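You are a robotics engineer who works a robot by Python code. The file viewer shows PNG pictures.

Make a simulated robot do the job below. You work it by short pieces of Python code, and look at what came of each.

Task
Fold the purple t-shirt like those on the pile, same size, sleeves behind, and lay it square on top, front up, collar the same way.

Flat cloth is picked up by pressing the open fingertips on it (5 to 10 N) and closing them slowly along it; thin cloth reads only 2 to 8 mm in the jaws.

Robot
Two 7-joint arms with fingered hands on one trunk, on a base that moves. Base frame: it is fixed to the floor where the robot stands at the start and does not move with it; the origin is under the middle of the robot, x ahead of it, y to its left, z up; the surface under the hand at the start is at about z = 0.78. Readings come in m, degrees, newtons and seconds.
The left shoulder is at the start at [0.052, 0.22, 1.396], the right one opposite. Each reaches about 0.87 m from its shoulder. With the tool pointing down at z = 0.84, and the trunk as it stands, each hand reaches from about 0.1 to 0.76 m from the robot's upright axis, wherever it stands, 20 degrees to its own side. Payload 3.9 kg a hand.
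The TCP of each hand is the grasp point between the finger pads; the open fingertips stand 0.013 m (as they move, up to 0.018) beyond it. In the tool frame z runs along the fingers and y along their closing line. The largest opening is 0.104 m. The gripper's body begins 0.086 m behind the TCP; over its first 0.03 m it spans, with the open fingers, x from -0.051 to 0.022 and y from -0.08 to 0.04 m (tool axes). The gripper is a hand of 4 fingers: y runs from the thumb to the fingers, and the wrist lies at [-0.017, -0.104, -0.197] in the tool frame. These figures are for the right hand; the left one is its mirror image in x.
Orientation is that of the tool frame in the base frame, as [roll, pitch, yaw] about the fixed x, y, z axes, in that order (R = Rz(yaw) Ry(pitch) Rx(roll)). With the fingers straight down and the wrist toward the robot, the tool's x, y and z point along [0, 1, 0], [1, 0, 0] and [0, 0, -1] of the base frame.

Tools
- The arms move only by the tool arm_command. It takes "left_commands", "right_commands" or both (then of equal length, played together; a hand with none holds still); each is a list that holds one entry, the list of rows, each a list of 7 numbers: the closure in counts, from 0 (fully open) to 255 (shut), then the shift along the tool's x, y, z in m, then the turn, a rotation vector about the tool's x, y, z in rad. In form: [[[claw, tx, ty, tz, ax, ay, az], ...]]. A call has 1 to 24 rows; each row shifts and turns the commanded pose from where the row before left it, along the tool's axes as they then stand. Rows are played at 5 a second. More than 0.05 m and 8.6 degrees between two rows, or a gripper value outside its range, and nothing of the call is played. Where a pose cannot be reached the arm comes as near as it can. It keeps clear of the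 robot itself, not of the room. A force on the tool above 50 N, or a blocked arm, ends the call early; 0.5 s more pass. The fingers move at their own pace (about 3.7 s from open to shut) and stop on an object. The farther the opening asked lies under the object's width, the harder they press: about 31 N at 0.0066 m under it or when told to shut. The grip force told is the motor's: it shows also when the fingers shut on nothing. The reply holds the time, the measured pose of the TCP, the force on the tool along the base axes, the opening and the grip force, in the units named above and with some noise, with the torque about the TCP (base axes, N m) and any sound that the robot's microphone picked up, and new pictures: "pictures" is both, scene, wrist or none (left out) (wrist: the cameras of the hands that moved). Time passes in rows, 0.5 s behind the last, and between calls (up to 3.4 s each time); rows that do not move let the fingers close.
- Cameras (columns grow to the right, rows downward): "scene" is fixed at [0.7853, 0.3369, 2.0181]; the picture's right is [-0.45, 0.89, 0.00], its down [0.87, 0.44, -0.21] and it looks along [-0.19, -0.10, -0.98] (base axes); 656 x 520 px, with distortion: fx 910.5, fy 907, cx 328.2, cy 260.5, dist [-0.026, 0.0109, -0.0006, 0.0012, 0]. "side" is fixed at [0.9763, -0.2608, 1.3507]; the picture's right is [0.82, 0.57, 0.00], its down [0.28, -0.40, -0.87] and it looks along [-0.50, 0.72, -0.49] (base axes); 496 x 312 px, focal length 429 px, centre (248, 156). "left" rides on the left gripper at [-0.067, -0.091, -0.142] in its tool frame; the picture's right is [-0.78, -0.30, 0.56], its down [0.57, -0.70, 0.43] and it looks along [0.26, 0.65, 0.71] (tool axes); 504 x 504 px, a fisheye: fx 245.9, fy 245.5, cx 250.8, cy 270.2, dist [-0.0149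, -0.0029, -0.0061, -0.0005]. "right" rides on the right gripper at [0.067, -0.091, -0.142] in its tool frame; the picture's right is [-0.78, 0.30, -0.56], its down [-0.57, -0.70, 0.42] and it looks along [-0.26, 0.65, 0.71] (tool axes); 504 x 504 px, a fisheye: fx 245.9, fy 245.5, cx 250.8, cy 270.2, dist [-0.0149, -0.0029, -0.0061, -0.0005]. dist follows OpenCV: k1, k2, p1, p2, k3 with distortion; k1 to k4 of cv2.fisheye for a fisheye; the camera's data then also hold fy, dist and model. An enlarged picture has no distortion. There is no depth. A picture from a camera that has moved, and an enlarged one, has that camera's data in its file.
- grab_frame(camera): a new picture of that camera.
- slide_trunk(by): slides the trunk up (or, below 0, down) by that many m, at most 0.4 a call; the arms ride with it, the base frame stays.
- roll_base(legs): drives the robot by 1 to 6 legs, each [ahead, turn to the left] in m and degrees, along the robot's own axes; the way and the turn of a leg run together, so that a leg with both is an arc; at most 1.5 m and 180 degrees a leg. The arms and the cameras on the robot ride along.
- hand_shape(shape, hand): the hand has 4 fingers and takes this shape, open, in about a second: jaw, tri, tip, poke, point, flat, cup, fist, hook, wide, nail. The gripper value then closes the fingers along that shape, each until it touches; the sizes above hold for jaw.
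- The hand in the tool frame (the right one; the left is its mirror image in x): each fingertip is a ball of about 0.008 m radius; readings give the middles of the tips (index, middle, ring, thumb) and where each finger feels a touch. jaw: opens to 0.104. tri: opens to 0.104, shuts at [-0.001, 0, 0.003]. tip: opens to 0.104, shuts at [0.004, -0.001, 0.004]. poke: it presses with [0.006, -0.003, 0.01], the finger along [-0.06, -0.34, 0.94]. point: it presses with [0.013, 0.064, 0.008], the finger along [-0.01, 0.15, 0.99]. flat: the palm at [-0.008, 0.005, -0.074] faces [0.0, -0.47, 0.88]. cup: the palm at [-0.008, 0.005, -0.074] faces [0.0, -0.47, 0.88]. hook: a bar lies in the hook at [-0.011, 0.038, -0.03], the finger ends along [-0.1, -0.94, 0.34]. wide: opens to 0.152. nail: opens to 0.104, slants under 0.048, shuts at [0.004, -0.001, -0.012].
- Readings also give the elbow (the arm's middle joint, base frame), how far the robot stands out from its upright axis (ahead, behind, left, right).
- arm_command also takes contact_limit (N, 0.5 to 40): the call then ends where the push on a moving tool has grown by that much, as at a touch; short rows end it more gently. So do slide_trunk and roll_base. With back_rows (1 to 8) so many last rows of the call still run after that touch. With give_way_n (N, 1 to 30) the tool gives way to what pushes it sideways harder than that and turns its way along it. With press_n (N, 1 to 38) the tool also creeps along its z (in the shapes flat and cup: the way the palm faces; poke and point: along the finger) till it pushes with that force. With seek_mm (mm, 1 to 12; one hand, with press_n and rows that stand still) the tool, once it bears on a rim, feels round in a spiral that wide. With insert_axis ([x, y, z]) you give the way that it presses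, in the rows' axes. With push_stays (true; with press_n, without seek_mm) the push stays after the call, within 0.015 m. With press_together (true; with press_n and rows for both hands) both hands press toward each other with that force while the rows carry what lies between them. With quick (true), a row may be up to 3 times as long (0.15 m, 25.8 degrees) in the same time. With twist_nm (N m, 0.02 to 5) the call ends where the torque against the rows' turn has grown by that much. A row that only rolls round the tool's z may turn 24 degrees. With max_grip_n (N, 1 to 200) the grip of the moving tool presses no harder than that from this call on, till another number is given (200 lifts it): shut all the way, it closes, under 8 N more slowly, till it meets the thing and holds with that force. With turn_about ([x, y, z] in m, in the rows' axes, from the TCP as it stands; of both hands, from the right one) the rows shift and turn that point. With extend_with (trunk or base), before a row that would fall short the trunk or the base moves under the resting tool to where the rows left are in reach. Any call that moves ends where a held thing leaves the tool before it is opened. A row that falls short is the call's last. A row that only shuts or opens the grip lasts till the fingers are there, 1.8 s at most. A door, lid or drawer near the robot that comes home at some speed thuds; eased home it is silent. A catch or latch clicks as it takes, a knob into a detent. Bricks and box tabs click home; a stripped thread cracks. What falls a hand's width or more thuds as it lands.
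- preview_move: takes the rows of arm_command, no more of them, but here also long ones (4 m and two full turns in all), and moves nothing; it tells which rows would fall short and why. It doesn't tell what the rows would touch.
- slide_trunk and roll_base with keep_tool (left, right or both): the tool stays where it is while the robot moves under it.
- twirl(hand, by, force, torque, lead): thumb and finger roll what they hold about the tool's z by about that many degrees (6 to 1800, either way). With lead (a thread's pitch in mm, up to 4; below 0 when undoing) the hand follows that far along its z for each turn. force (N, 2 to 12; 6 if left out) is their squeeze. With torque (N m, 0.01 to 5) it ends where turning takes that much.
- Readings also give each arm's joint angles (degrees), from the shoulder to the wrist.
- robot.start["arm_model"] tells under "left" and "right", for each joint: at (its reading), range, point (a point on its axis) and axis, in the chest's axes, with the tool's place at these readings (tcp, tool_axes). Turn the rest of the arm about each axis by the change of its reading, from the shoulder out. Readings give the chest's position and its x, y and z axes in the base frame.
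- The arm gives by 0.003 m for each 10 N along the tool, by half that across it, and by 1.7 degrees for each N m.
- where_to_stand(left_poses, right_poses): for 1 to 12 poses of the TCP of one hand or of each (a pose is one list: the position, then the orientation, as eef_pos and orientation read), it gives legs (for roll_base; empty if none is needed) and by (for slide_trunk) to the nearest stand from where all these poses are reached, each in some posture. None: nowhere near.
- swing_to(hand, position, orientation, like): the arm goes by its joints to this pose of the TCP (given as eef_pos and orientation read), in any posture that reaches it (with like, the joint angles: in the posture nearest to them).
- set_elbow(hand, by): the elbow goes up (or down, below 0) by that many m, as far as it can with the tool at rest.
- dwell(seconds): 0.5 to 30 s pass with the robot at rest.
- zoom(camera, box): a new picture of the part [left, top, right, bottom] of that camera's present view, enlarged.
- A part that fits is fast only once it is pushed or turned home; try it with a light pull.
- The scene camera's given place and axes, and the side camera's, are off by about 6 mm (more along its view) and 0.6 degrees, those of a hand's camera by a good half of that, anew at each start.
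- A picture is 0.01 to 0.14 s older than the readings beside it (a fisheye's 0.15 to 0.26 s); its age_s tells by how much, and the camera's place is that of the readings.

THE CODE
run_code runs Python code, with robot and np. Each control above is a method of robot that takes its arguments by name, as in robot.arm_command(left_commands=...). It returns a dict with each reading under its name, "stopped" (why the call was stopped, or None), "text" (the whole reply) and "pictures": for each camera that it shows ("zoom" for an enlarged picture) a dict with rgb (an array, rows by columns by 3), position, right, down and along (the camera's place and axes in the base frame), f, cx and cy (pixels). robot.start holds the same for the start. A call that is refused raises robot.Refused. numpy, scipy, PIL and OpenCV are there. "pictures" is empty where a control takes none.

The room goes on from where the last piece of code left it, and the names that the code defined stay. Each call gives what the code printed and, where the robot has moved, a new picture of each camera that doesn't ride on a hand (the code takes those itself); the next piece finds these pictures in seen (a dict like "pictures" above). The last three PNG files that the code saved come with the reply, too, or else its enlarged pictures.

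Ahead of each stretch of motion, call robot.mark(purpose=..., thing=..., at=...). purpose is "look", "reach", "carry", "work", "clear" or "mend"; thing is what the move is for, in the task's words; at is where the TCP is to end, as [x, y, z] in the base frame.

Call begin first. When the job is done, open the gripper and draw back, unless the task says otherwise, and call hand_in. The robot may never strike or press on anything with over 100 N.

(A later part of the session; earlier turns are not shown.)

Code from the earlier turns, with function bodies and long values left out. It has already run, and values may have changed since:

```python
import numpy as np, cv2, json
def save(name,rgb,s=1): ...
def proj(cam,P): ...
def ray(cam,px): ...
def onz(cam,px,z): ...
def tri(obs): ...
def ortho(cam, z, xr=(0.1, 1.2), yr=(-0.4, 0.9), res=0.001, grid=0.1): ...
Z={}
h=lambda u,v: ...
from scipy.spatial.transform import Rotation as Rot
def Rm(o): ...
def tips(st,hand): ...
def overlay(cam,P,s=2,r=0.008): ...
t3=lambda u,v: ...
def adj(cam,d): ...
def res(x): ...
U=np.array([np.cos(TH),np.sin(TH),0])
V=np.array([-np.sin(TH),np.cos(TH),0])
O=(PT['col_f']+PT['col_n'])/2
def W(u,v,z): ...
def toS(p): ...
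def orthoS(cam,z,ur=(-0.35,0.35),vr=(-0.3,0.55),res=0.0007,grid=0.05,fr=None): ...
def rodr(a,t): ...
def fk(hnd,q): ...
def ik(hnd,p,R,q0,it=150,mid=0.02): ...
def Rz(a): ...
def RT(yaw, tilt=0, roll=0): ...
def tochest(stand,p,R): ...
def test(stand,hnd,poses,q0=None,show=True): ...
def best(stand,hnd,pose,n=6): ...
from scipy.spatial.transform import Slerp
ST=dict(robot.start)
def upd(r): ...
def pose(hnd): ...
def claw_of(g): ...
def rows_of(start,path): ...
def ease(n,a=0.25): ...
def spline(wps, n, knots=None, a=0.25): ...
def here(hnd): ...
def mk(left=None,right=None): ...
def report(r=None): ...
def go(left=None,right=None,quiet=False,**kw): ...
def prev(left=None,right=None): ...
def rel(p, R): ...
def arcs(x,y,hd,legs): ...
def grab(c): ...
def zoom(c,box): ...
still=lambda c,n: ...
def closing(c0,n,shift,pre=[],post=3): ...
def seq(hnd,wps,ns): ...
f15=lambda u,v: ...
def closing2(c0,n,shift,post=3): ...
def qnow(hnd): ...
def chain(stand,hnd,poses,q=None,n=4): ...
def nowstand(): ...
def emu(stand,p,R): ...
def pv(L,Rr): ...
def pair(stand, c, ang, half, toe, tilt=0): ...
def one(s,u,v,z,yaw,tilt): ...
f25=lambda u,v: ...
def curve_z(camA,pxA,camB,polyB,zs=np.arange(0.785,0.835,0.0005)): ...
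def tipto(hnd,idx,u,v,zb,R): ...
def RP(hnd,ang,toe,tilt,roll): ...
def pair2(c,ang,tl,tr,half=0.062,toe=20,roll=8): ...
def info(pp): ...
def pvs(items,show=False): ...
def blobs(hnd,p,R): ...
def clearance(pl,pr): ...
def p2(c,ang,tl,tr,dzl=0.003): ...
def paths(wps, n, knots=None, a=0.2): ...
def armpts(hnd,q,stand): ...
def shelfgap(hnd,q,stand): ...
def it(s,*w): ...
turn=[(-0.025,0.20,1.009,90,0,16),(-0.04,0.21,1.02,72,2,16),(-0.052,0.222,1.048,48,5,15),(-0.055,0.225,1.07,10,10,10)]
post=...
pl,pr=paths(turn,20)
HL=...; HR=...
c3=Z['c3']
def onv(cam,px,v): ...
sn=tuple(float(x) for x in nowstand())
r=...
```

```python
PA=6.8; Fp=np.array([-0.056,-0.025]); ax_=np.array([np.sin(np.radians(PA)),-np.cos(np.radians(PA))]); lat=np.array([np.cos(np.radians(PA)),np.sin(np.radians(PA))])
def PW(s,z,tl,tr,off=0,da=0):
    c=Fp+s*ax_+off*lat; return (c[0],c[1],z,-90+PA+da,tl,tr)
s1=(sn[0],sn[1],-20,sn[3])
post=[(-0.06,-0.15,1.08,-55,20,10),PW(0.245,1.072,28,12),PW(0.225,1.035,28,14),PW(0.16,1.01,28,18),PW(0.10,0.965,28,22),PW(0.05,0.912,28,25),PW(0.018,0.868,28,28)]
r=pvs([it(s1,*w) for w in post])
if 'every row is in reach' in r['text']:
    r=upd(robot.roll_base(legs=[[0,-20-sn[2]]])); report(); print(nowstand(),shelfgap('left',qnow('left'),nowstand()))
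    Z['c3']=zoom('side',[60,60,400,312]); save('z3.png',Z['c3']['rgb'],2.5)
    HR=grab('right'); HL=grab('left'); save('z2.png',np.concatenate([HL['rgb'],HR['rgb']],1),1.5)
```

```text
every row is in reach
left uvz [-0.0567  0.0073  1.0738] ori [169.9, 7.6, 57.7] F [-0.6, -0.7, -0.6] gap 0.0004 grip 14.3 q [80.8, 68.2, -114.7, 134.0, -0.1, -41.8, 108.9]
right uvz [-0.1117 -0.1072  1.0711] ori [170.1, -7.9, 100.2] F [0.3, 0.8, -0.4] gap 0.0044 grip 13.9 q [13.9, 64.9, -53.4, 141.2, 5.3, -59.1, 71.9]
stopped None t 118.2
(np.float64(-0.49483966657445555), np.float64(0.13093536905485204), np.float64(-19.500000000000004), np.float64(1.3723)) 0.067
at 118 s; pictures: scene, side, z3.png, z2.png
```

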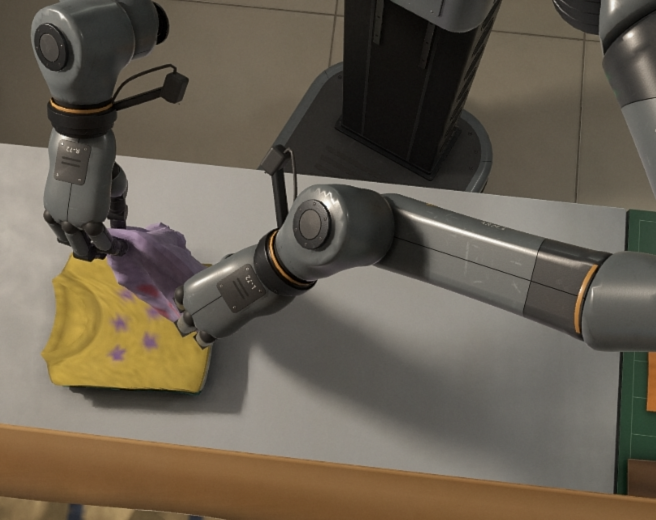

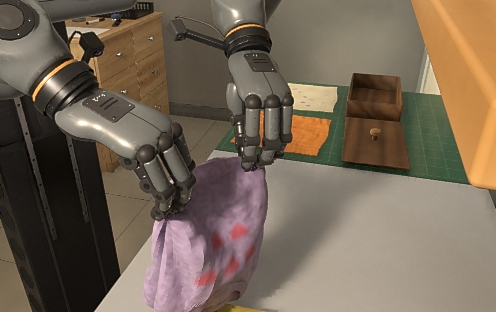

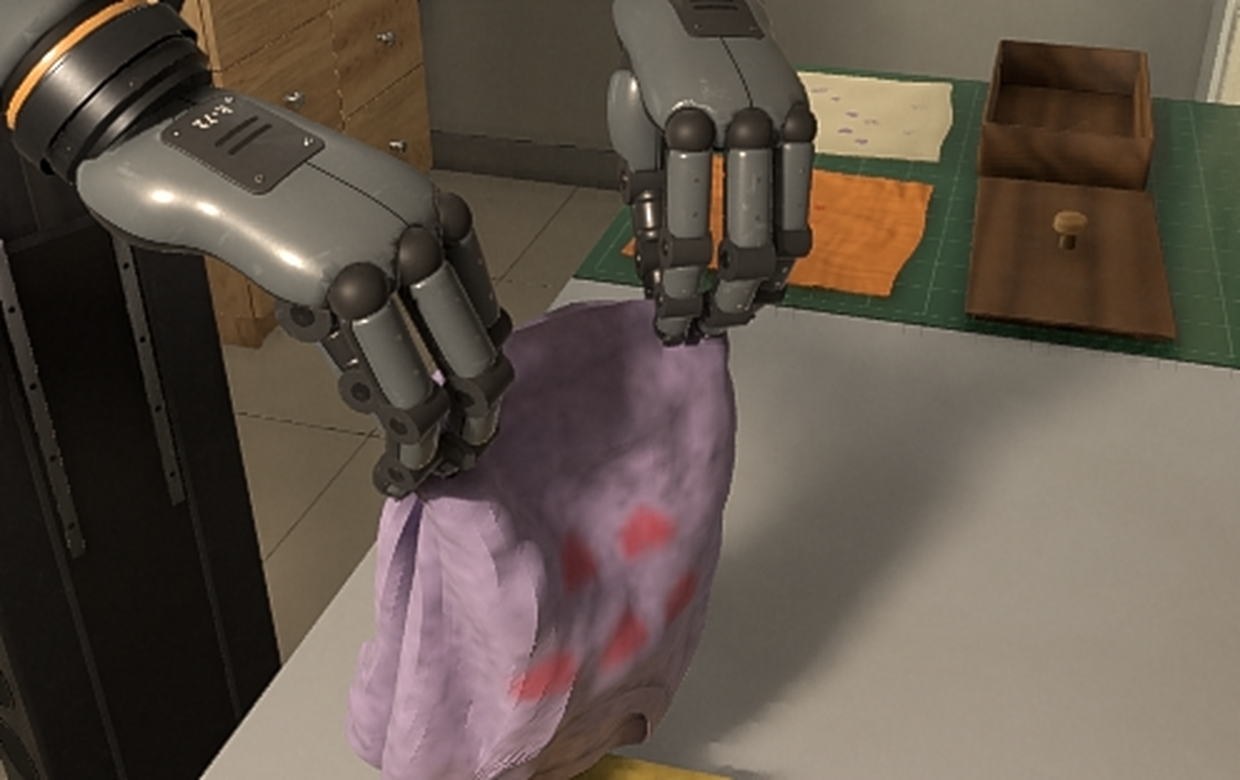

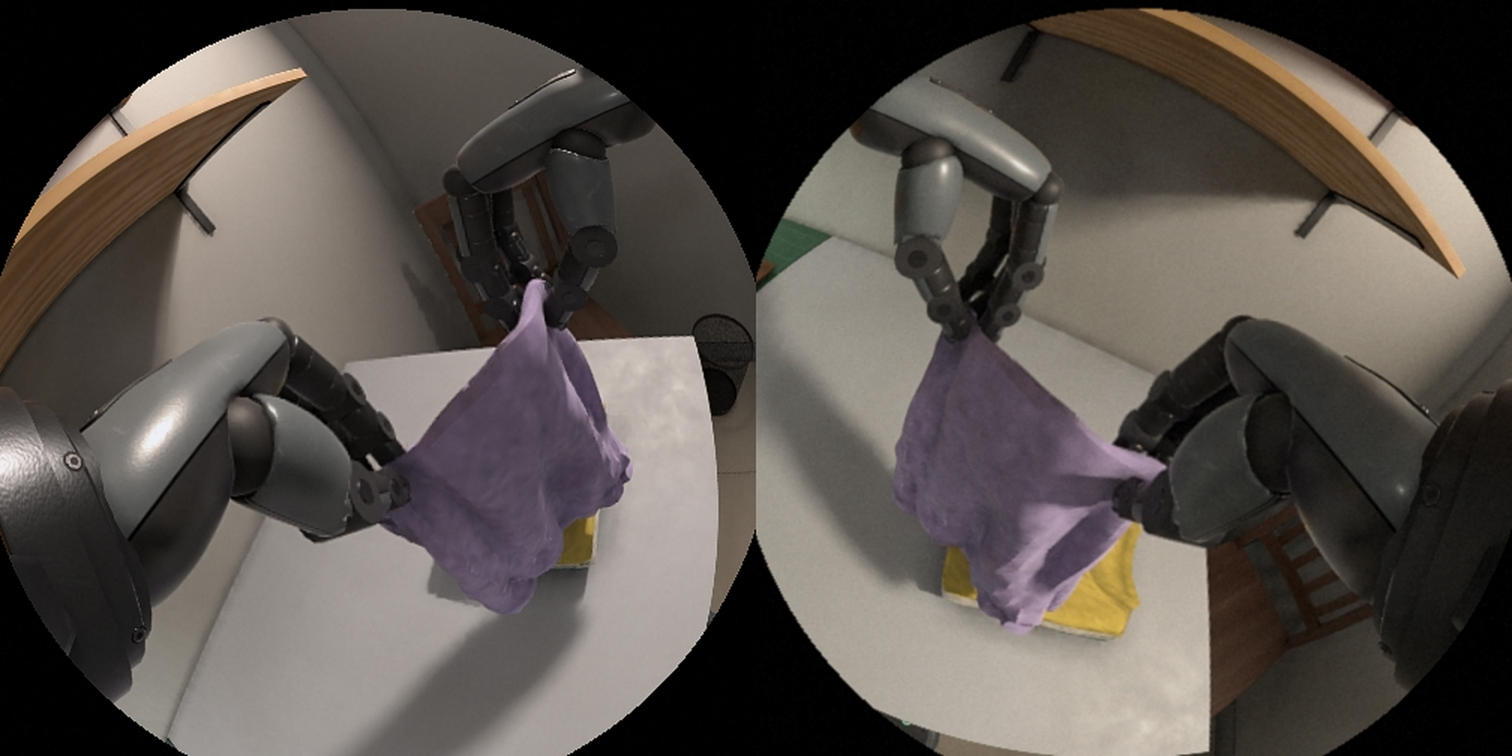

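```python
HALF=0.064
cur=(toS(pose('left')[0])+toS(pose('right')[0]))/2
w0=(cur[0],cur[1],1.071,-25.7,10,10)
pl,pr=paths([w0,(-0.06,-0.15,1.08,-55,21,10),PW(0.243,1.070,28,13)],17,knots=[0,1,2.05]); print(clearance(pl,pr).min())
sn=nowstand(); q=qnow('left'); gaps=[]
for p,R,_ in pl:
    q,e=ik('left',*tochest(sn,p,R),q,mid=0.002,it=40); gaps.append(shelfgap('left',q,sn))
print(gaps)
r=prev(pl,pr)
if 'every row is in reach' in r['text'] and min(gaps)>0.025:
    r=go(pl,pr); print(ST['left_elbow'],ST['right_elbow'],shelfgap('left',qnow('left'),nowstand()))
    S=zoom('scene',[0,200,280,440]); save('o1.png',orthoS(S,0.84,ur=(-0.2,0.12),vr=(-0.33,0.05),res=0.0004))
    HR=grab('right'); HL=grab('left'); save('z2.png',np.concatenate([HL['rgb'],HR['rgb']],1),1.5)
```

```text
0.068
[0.068, 0.067, 0.065, 0.062, 0.059, 0.056, 0.053, 0.051, 0.049, 0.046, 0.037, 0.031, 0.03, 0.032, 0.036, 0.038, 0.04]
every row is in reach
left fingertips at the last pose, as now bent (base frame): [[0.845, -0.108, 1.075], [0.864, -0.107, 1.073], [0.883, -0.099, 1.071], [0.85, -0.091, 1.069]]
right fingertips at the last pose, as now bent (base frame): [[0.749, -0.147, 1.069], [0.736, -0.161, 1.067], [0.716, -0.168, 1.066], [0.728, -0.14, 1.066]]
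left uvz [ 0.0357 -0.2583  1.0735] ori [151.8, 6.9, -2.2] F [-1.0, 0.1, -0.4] gap 0.0 grip 13.8 q [74.2, 1.6, -102.5, 16.9, 5.6, 56.2, 82.0]
right uvz [-0.0909 -0.2737  1.0701] ori [166.9, -7.7, 43.4] F [0.5, 0.5, -0.6] gap 0.0042 grip 13.6 q [13.6, 53.1, -44.5, 126.9, -4.8, -94.6, 101.1]
stopped None t 122.4
[0.6, 0.257, 1.28] [0.3571, -0.3039, 1.1951] 0.039
at 123 s; pictures: scene, side, o1.png, z2.png
```

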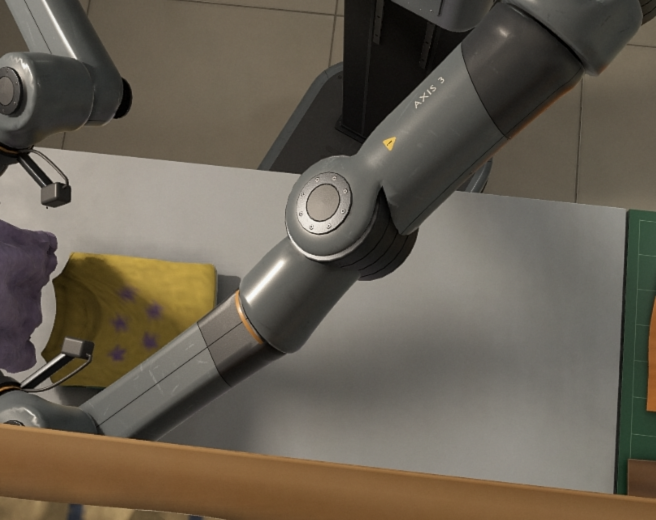

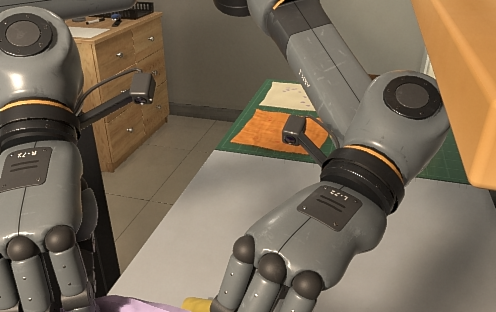

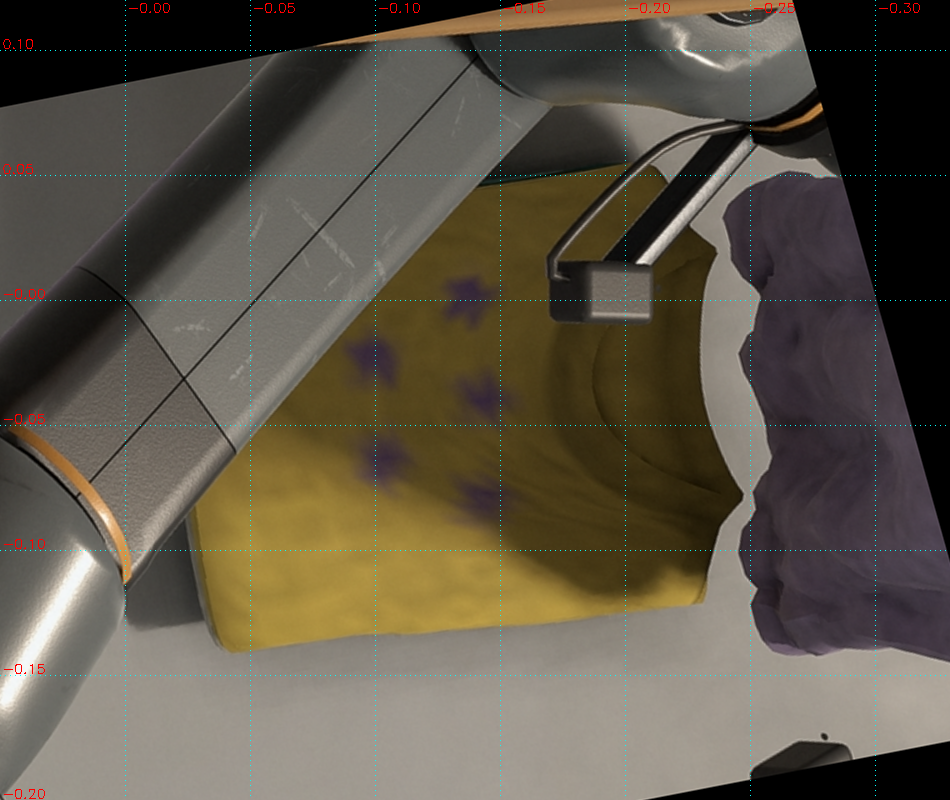

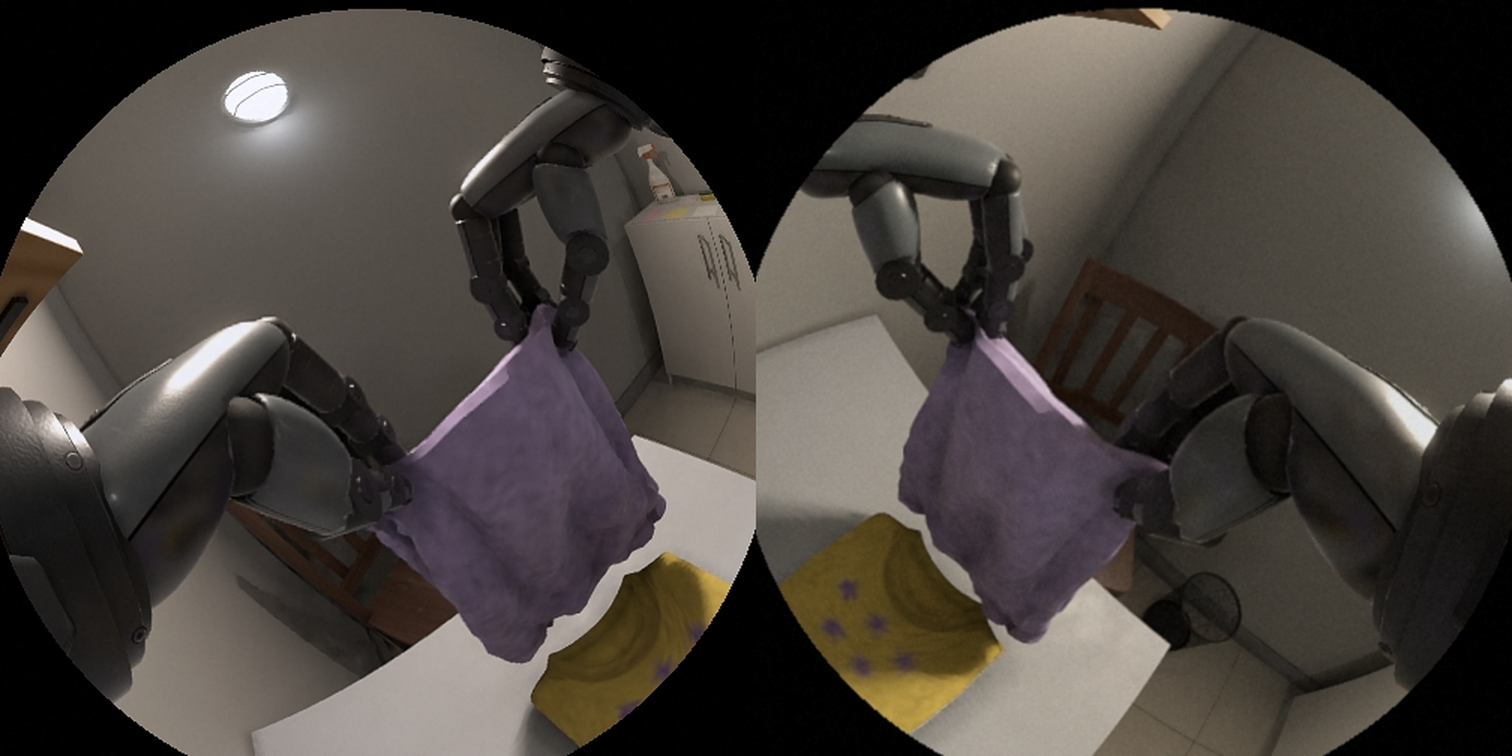

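```python
def toP(p):
    s=toS(p); d=s[...,:2]-Fp; return np.stack([d@lat,d@ax_,s[...,2]],-1)
def o2w(c,r_,ur,vr,res,z): return W(ur[1]-r_*res,vr[1]-c*res,z)
Sx=lambda c,r_:proj(S,o2w(c,r_,(-0.2,0.12),(-0.33,0.05),0.0004,0.84))
for nm,o in {'hem near':[(S,Sx(765,645)),(HL,f15(664,506)),(HR,f15(1030-756,640))],'hem far':[(S,Sx(728,200)),(HL,f15(525,661)),(HR,f15(901-756,495))]}.items():
    p,e=tri(o); print(nm,toP(p),np.round(e,4))
for nm,o in {'pile near shoulder':[(S,Sx(705,603)),(HL,f15(664,553))],'pile far shoulder':[(S,Sx(655,167)),(HR,f15(880-756,514))],'pile collar near':[(S,Sx(743,494)),(HR,f15(1002-756,648)),(HL,f15(626,575))]}.items():
    p,e=tri(o); print(nm,toP(p),np.round(e,4))
print(toP(pose('left')[0]),toP(pose('right')[0]))
```

```text
hem near [-0.0986  0.2009  0.8917] [0.002  0.0029 0.0017]
hem far [0.0706 0.2115 0.8738] [0.0033 0.0037 0.0008]
pile near shoulder [-0.0908  0.1962  0.8311] [0.0043 0.0043]
pile far shoulder [0.085  0.1961 0.8328] [0.0047 0.0047]
pile collar near [-0.0769  0.2275  0.7722] [0.0219 0.0289 0.0076]
[0.0635 0.2425 1.0735] [-0.0641  0.2428  1.0701]
at 123 s; pictures: none, as the robot has not moved
```

```python
pl,pr=paths([PW(0.243,1.070,28,13),PW(0.226,1.038,28,15,0.010),PW(0.168,1.010,28,19,0.010),PW(0.105,0.966,28,23,0.007)],15)
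sn=nowstand(); q=qnow('left'); gaps=[]
for p,R,_ in pl:
    q,e=ik('left',*tochest(sn,p,R),q,mid=0.002,it=40); gaps.append(shelfgap('left',q,sn))
print(gaps)
r=prev(pl,pr)
def orthoP(cam,z,res=0.0003,ar=(-0.13,0.13),sr=(-0.05,0.28)):
    o=W(Fp[0],Fp[1],0); uu=lat[0]*U+lat[1]*V; vv=-(ax_[0]*U+ax_[1]*V)
    return orthoS(cam,z,ur=ar,vr=(-sr[1],-sr[0]),res=res,fr=(o,uu,vv))
if 'every row is in reach' in r['text'] and min(gaps)>0.025:
    r=go(pl,pr); print(ST['left_elbow'],ST['right_elbow'],shelfgap('left',qnow('left'),nowstand()))
    S=zoom('scene',[0,200,280,440]); save('o1.png',orthoP(S,0.845))
    HR=grab('right'); HL=grab('left'); save('z2.png',np.concatenate([HL['rgb'],HR['rgb']],1),1.5)
```

```text
[0.044, 0.053, 0.063, 0.075, 0.072, 0.064, 0.057, 0.053, 0.052, 0.052, 0.054, 0.057, 0.061, 0.063, 0.063]
every row is in reach
left fingertips at the last pose, as now bent (base frame): [[0.801, 0.023, 0.97], [0.82, 0.025, 0.966], [0.838, 0.032, 0.966], [0.806, 0.039, 0.963]]
right fingertips at the last pose, as now bent (base frame): [[0.705, -0.016, 0.967], [0.693, -0.03, 0.965], [0.673, -0.037, 0.963], [0.684, -0.01, 0.961]]
left uvz [ 0.0269 -0.1206  0.9685] ori [151.5, 7.3, -2.4] F [-1.1, 0.1, -0.1] gap 0.0 grip 14.0 q [70.4, 27.6, -115.3, 56.2, 25.4, 45.9, 55.9]
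right uvz [-0.0999 -0.1353  0.9661] ori [156.8, -7.6, 44.9] F [0.4, 1.0, -0.9] gap 0.0042 grip 13.9 q [15.8, 31.7, -70.7, 107.2, -32.4, -102.3, 115.6]
stopped None t 127.2
[0.6201, 0.39, 1.2889] [0.3749, -0.2141, 1.1259] 0.066
at 128 s; pictures: scene, side, o1.png, z2.png
```

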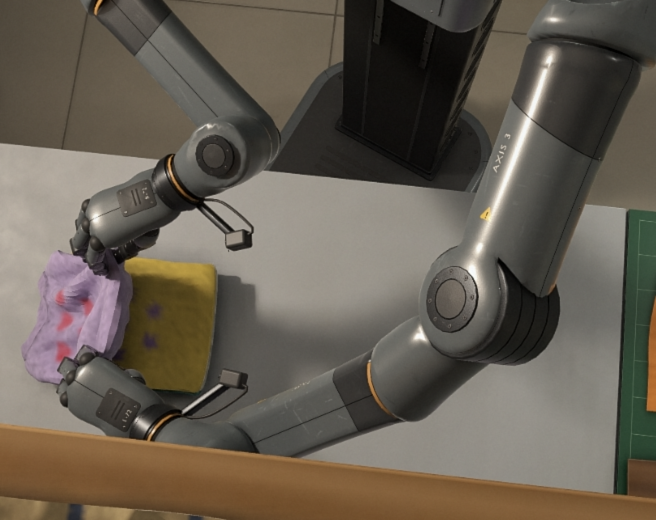

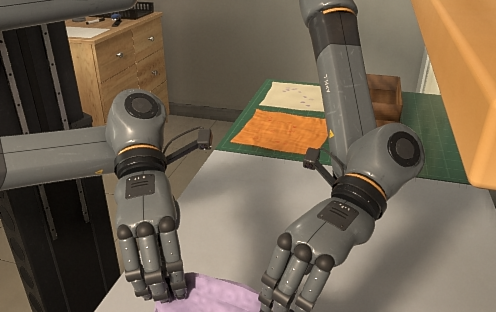

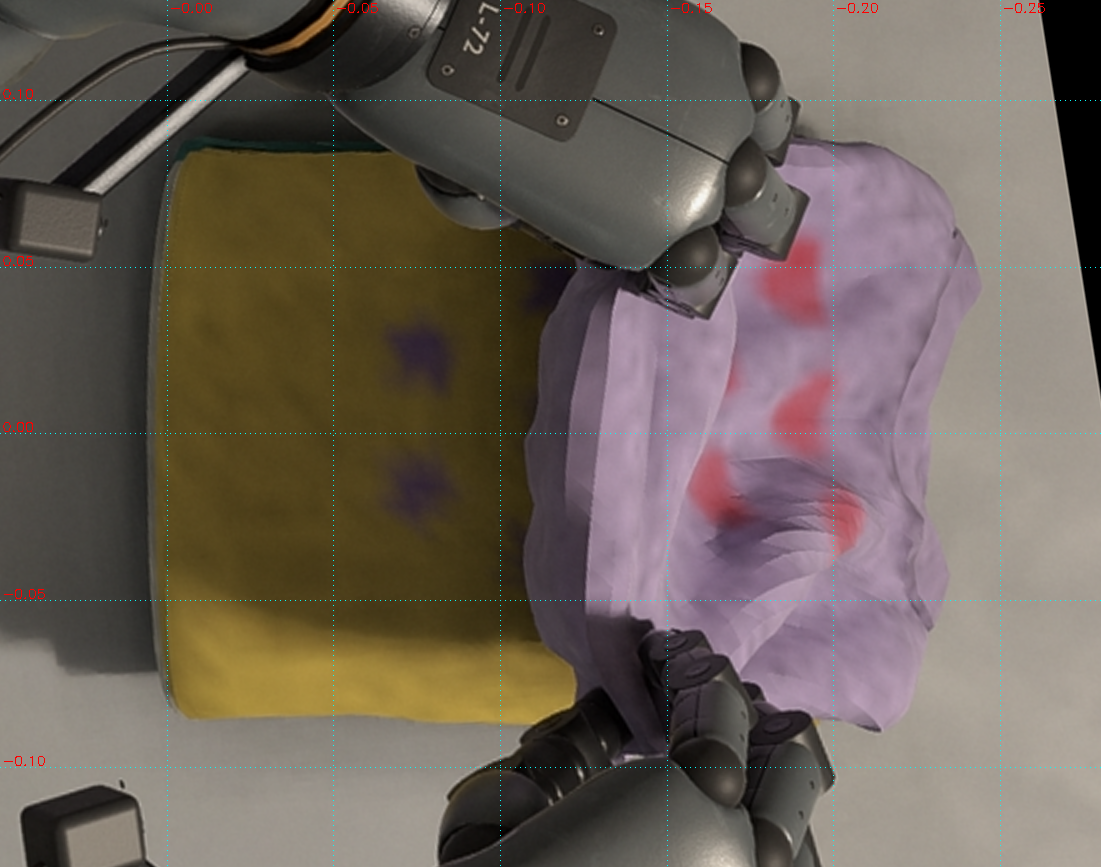

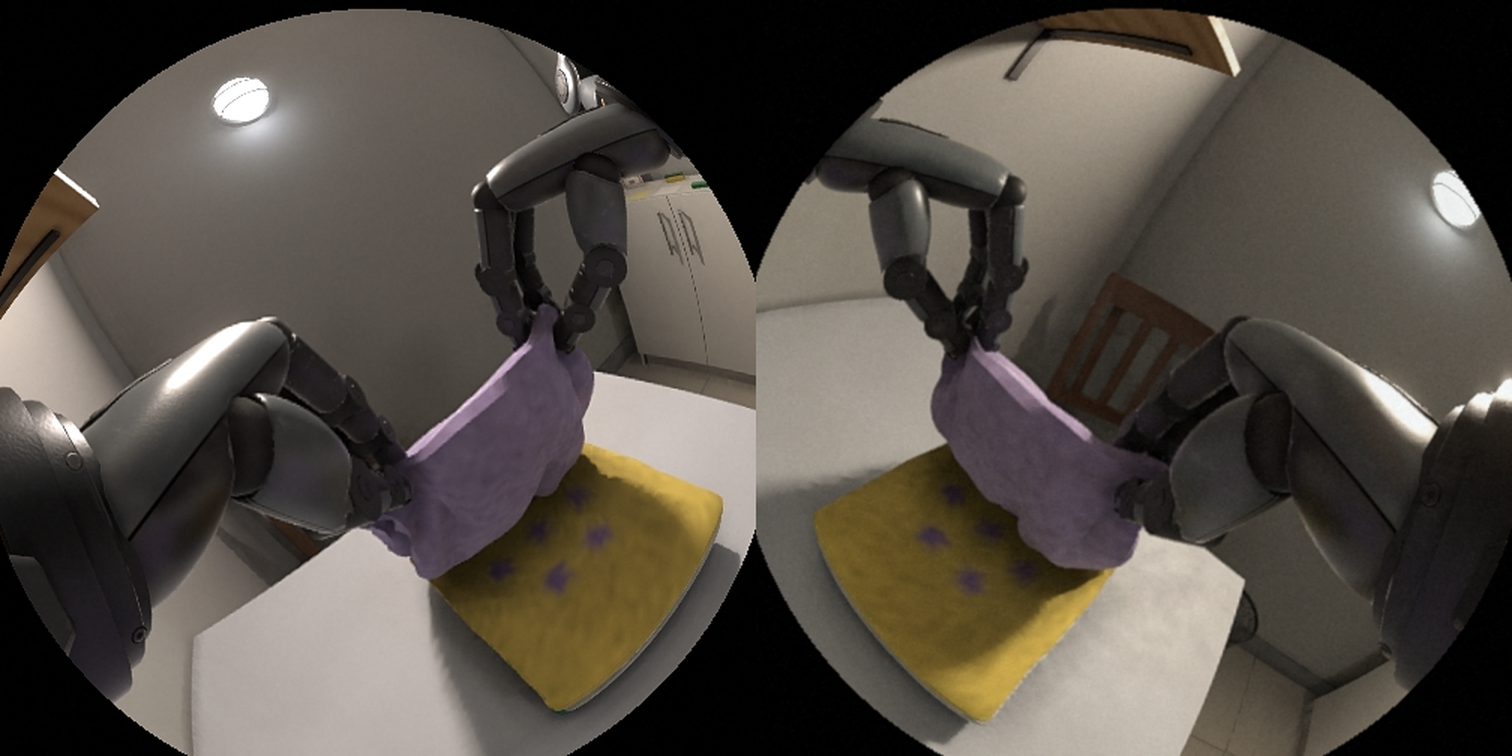

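```python
report()
Z['c1']=zoom('left',[230,190,490,480]); save('z1.png',Z['c1']['rgb'],2)
Z['c2']=zoom('right',[20,190,280,490]); save('z2.png',Z['c2']['rgb'],2)
Z['c4']=zoom('scene',[10,230,190,400]); save('z4.png',Z['c4']['rgb'],2)
```

```text
left uvz [ 0.0269 -0.1206  0.9685] ori [151.5, 7.3, -2.4] F [-1.1, 0.1, -0.1] gap 0.0 grip 14.0 q [70.4, 27.6, -115.3, 56.2, 25.4, 45.9, 55.9]
right uvz [-0.0999 -0.1353  0.9661] ori [156.8, -7.6, 44.9] F [0.4, 1.0, -0.9] gap 0.0042 grip 13.9 q [15.8, 31.7, -70.7, 107.2, -32.4, -102.3, 115.6]
stopped None t 127.2
at 128 s; pictures: z1.png, z2.png, z4.png
```

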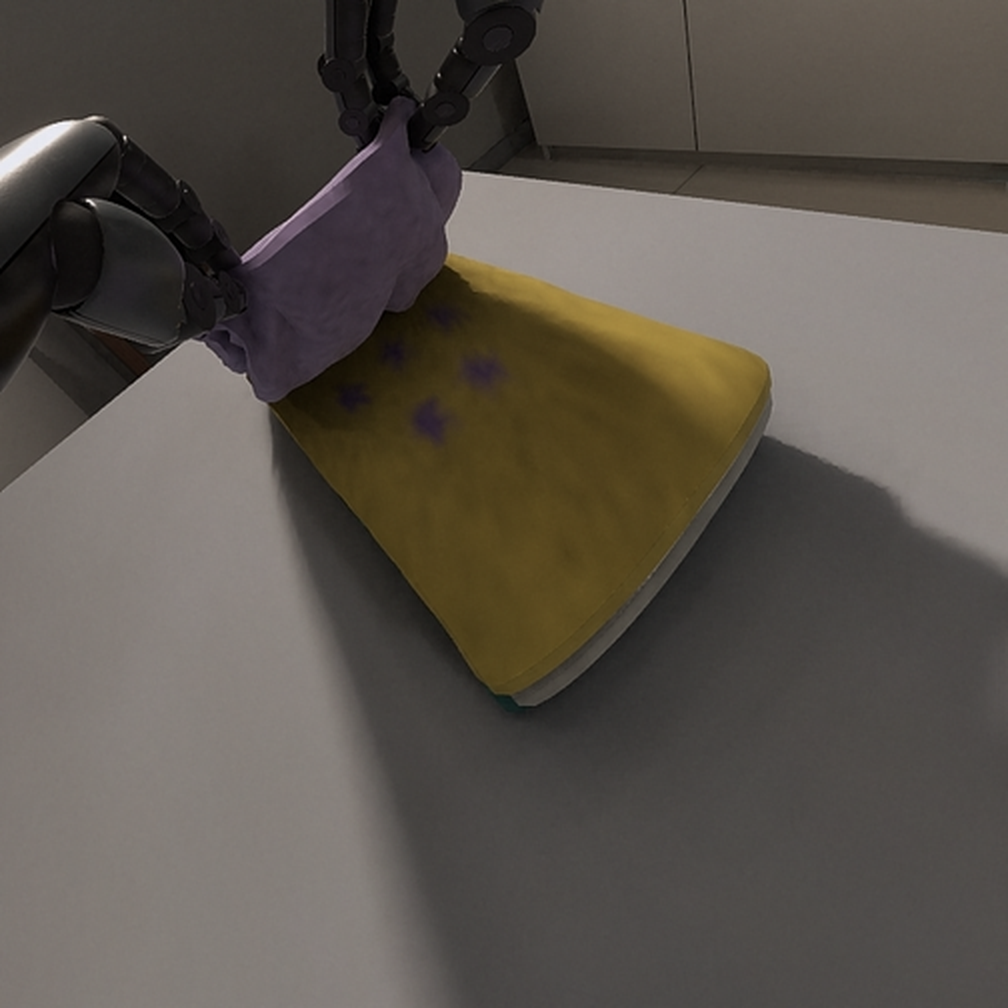

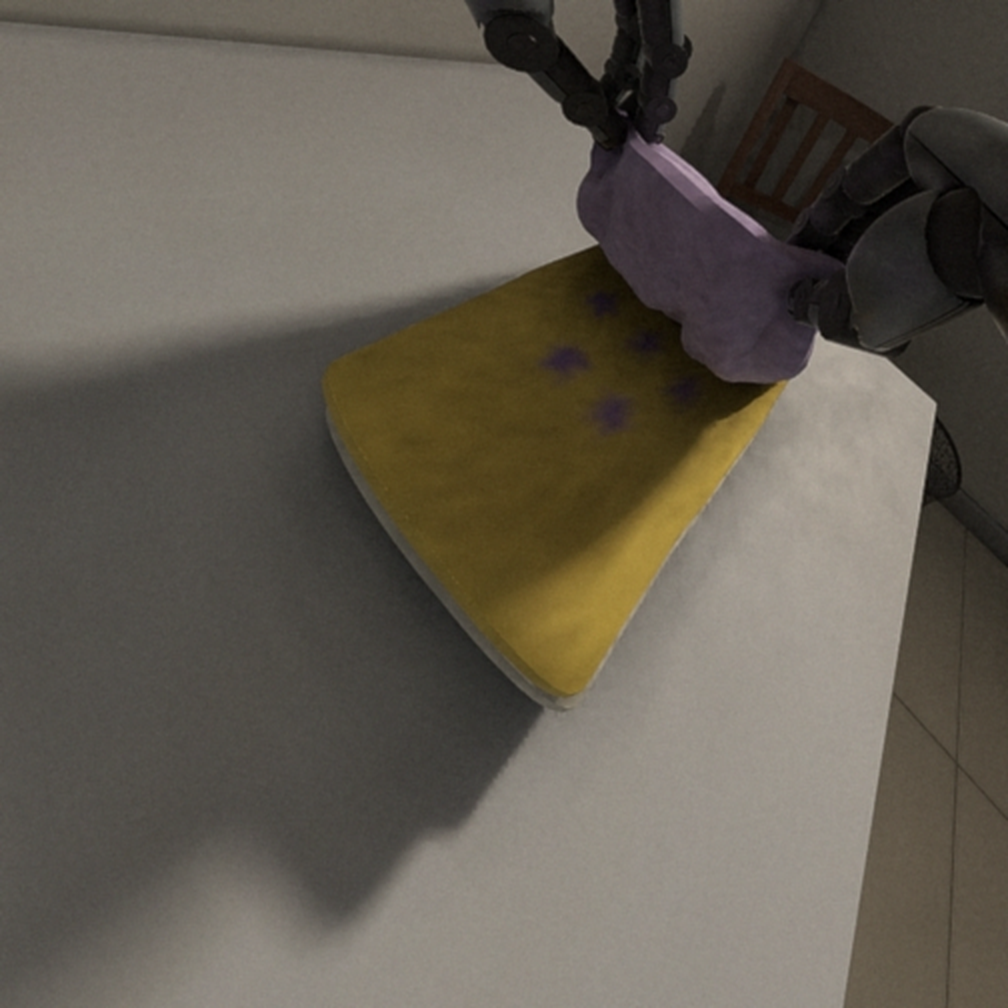

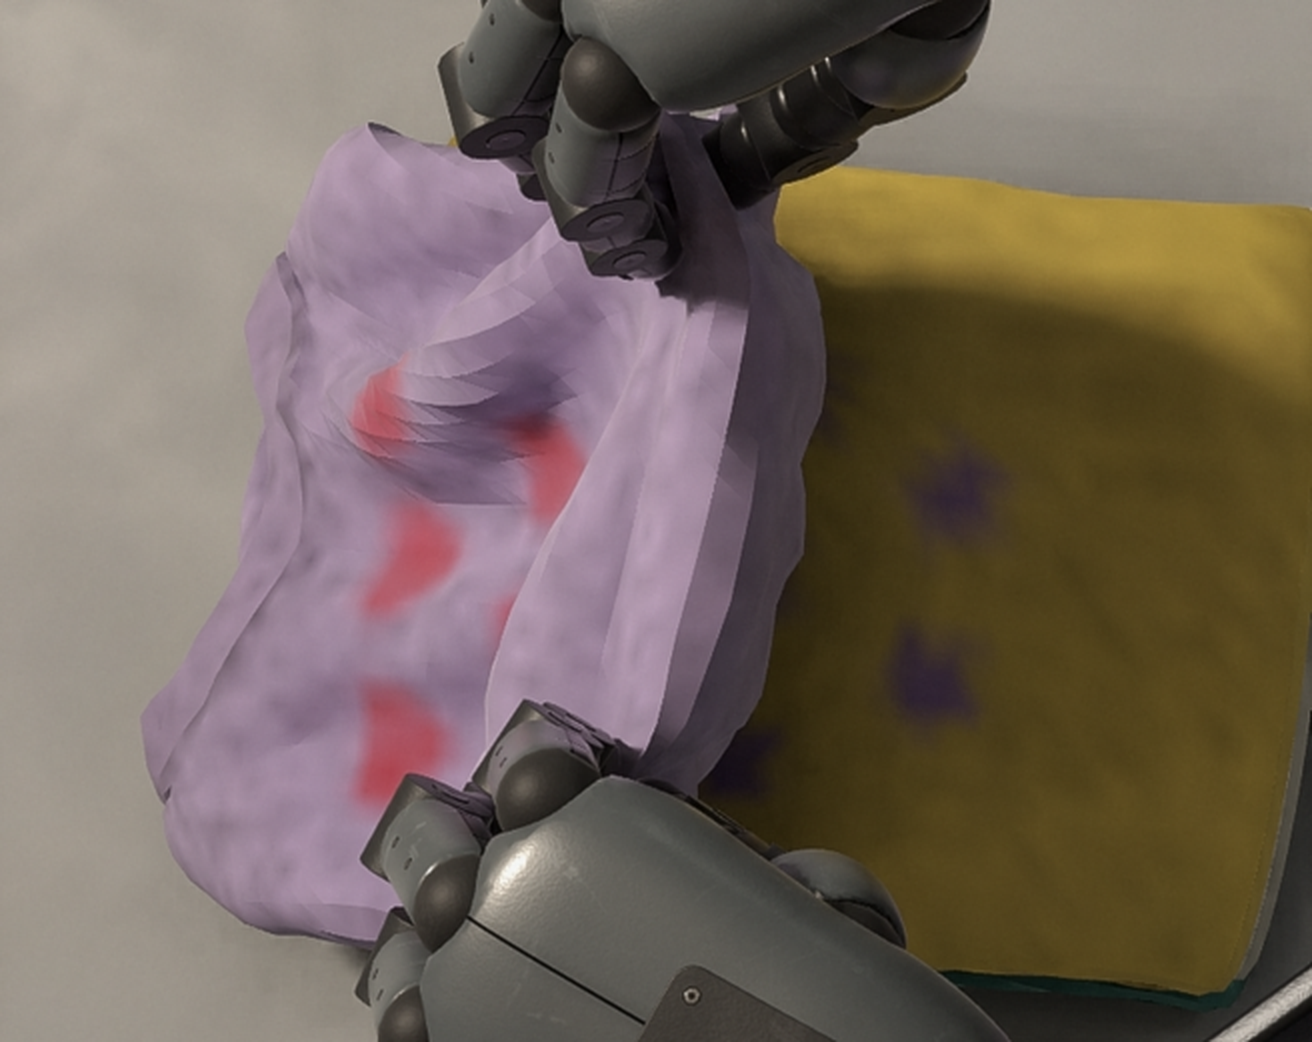

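```python
pl,pr=paths([PW(0.105,0.966,28,23,0.007),PW(0.070,0.940,28,25,0.006),PW(0.040,0.908,28,27,0.004)],9)
r=prev(pl,pr)
if 'every row is in reach' in r['text']:
    r=go(pl,pr); print(ST['left_elbow'],ST['right_elbow'],shelfgap('left',qnow('left'),nowstand()))
    S=zoom('scene',[0,200,280,440]); save('o1.png',orthoP(S,0.855))
    HR=grab('right'); HL=grab('left'); save('z2.png',np.concatenate([HL['rgb'],HR['rgb']],1),1.5)
    Z['c4']=zoom('scene',[10,230,190,400]); save('z4.png',Z['c4']['rgb'],2)
```

```text
every row is in reach
left fingertips at the last pose, as now bent (base frame): [[0.775, 0.082, 0.913], [0.793, 0.084, 0.909], [0.812, 0.091, 0.909], [0.779, 0.098, 0.906]]
right fingertips at the last pose, as now bent (base frame): [[0.679, 0.042, 0.91], [0.666, 0.028, 0.908], [0.646, 0.021, 0.905], [0.657, 0.048, 0.902]]
left uvz [ 0.0156 -0.0565  0.9112] ori [151.8, 6.9, -1.8] F [-0.7, 0.2, -0.2] gap 0.0 grip 13.3 q [62.7, 32.4, -114.3, 58.2, 23.7, 46.9, 48.1]
right uvz [-0.1109 -0.0724  0.9075] ori [152.8, -6.9, 45.0] F [0.2, 0.9, -1.1] gap 0.0042 grip 14.0 q [15.6, 19.6, -78.8, 90.1, -38.2, -104.4, 123.7]
stopped None t 129.9
[0.602, 0.426, 1.262] [0.3749, -0.1561, 1.1031] 0.077
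at 130 s; pictures: scene, side, o1.png, z2.png, z4.png
```

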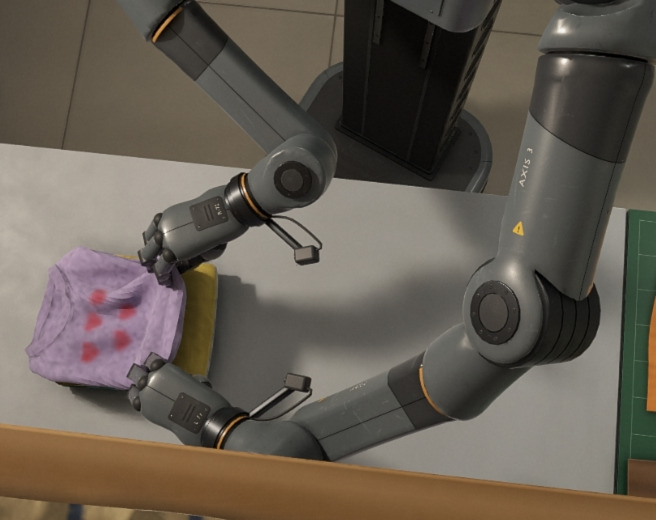

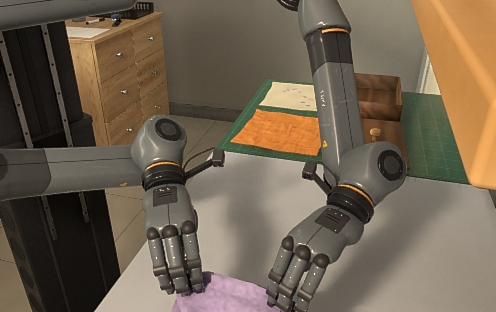

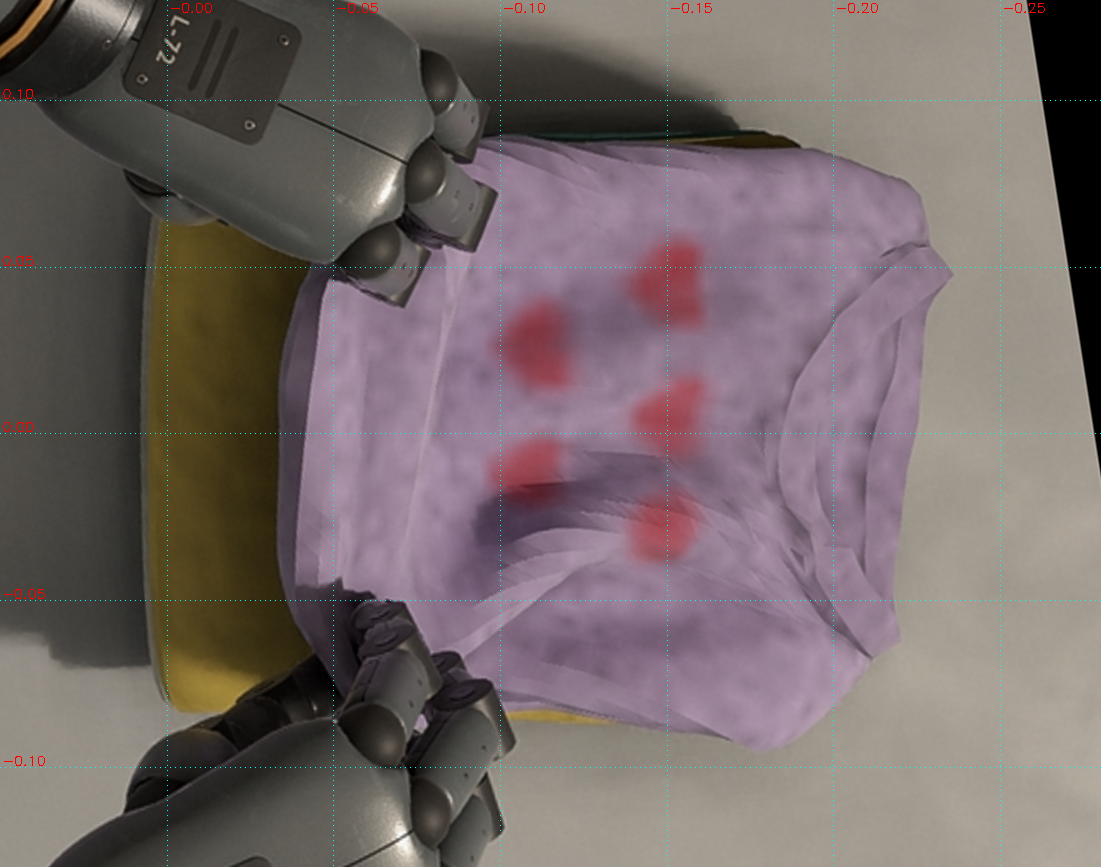

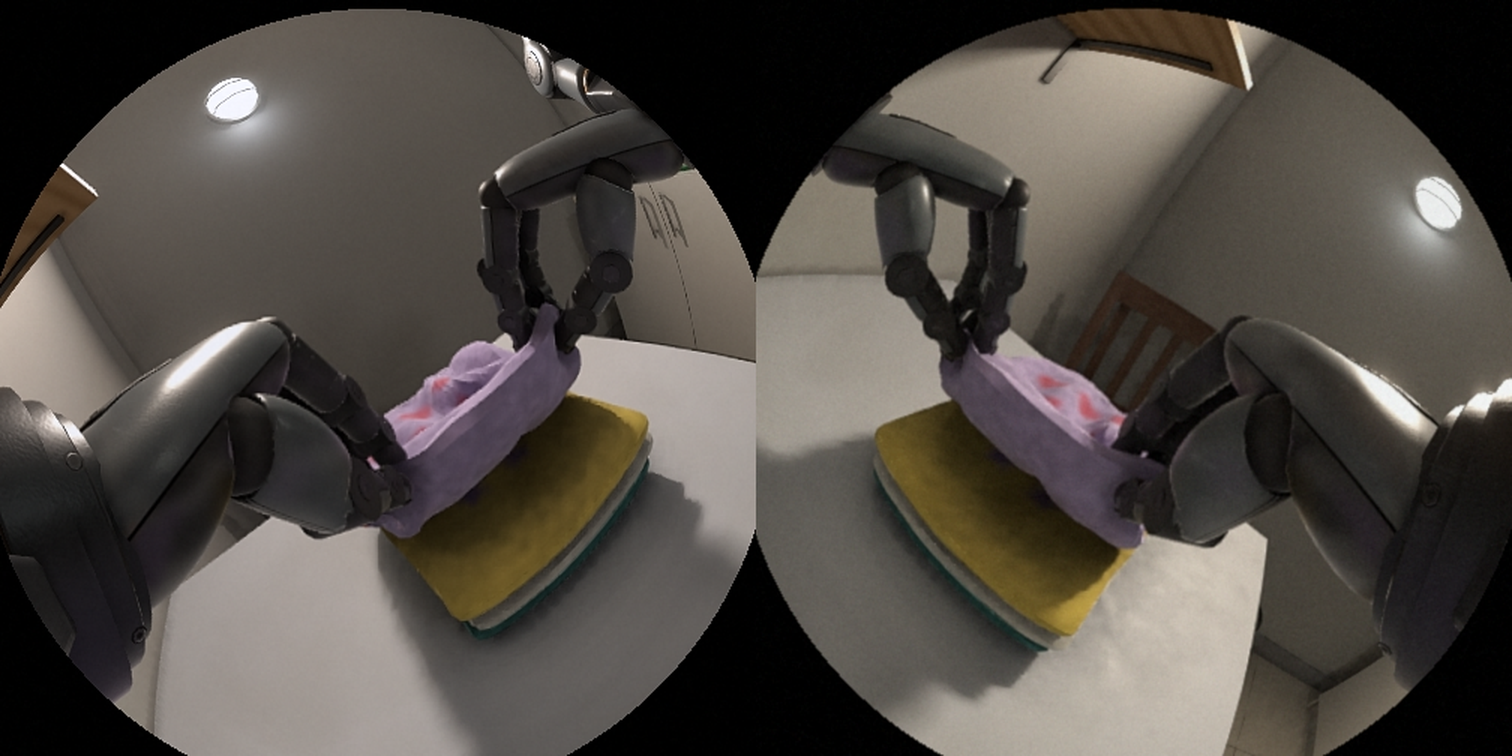

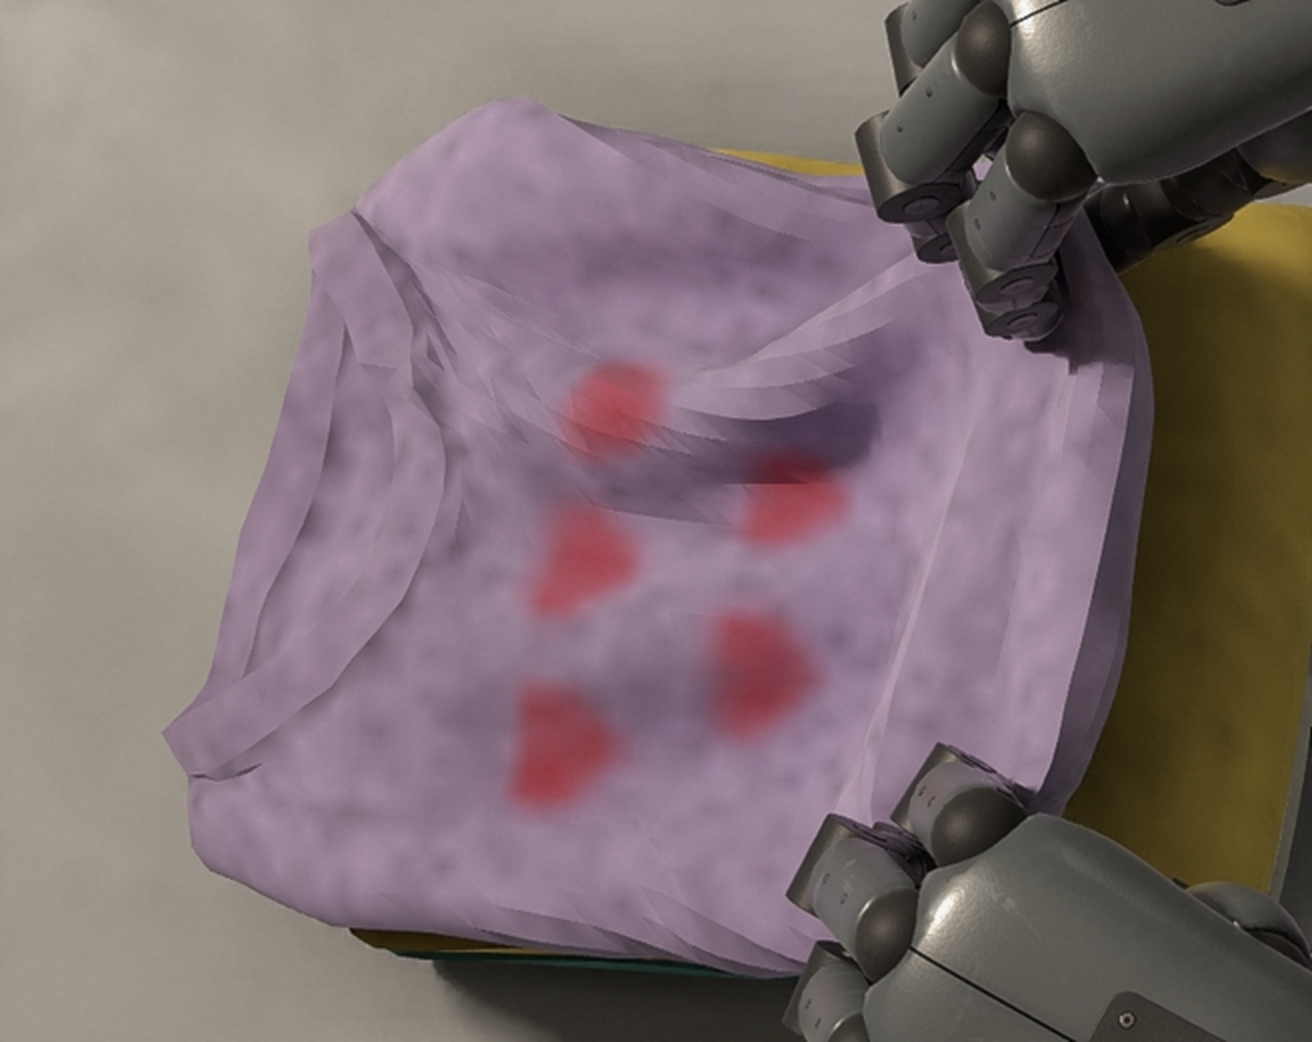

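```python
report()
pl,pr=paths([PW(0.040,0.908,28,27,0.004),PW(0.022,0.885,29,29,0.003,4),PW(0.013,0.862,30,30,0.002,6)],8)
r=prev(pl,pr)
if 'every row is in reach' in r['text']:
    r=go(pl,pr); print(toP(pose('left')[0]),toP(pose('right')[0]))
    S=zoom('scene',[0,200,280,440]); save('o1.png',orthoP(S,0.855))
    HR=grab('right'); HL=grab('left'); save('z2.png',np.concatenate([HL['rgb'],HR['rgb']],1),1.5)
```

```text
left uvz [ 0.0156 -0.0565  0.9112] ori [151.8, 6.9, -1.8] F [-0.7, 0.2, -0.2] gap 0.0 grip 13.3 q [62.7, 32.4, -114.3, 58.2, 23.7, 46.9, 48.1]
right uvz [-0.1109 -0.0724  0.9075] ori [152.8, -6.9, 45.0] F [0.2, 0.9, -1.1] gap 0.0042 grip 14.0 q [15.6, 19.6, -78.8, 90.1, -38.2, -104.4, 123.7]
stopped None t 129.9
every row is in reach
left fingertips at the last pose, as now bent (base frame): [[0.762, 0.112, 0.867], [0.78, 0.116, 0.863], [0.798, 0.125, 0.863], [0.765, 0.128, 0.86]]
right fingertips at the last pose, as now bent (base frame): [[0.67, 0.063, 0.865], [0.659, 0.047, 0.863], [0.64, 0.038, 0.86], [0.648, 0.066, 0.856]]
left uvz [ 0.01   -0.024   0.8657] ori [150.2, 6.9, 3.4] F [-0.8, -0.2, 0.4] gap 0.0 grip 13.8 q [54.3, 33.7, -110.6, 56.7, 26.0, 45.9, 41.4]
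right uvz [-0.1146 -0.0515  0.8622] ori [149.9, -6.8, 51.7] F [-0.1, 1.1, -0.4] gap 0.0042 grip 14.2 q [16.3, 17.1, -85.1, 80.0, -40.9, -98.9, 129.6]
stopped None t 132.0
[0.0657 0.0068 0.8657] [-0.0614  0.0194  0.8622]
at 132 s; pictures: scene, side, o1.png, z2.png
```

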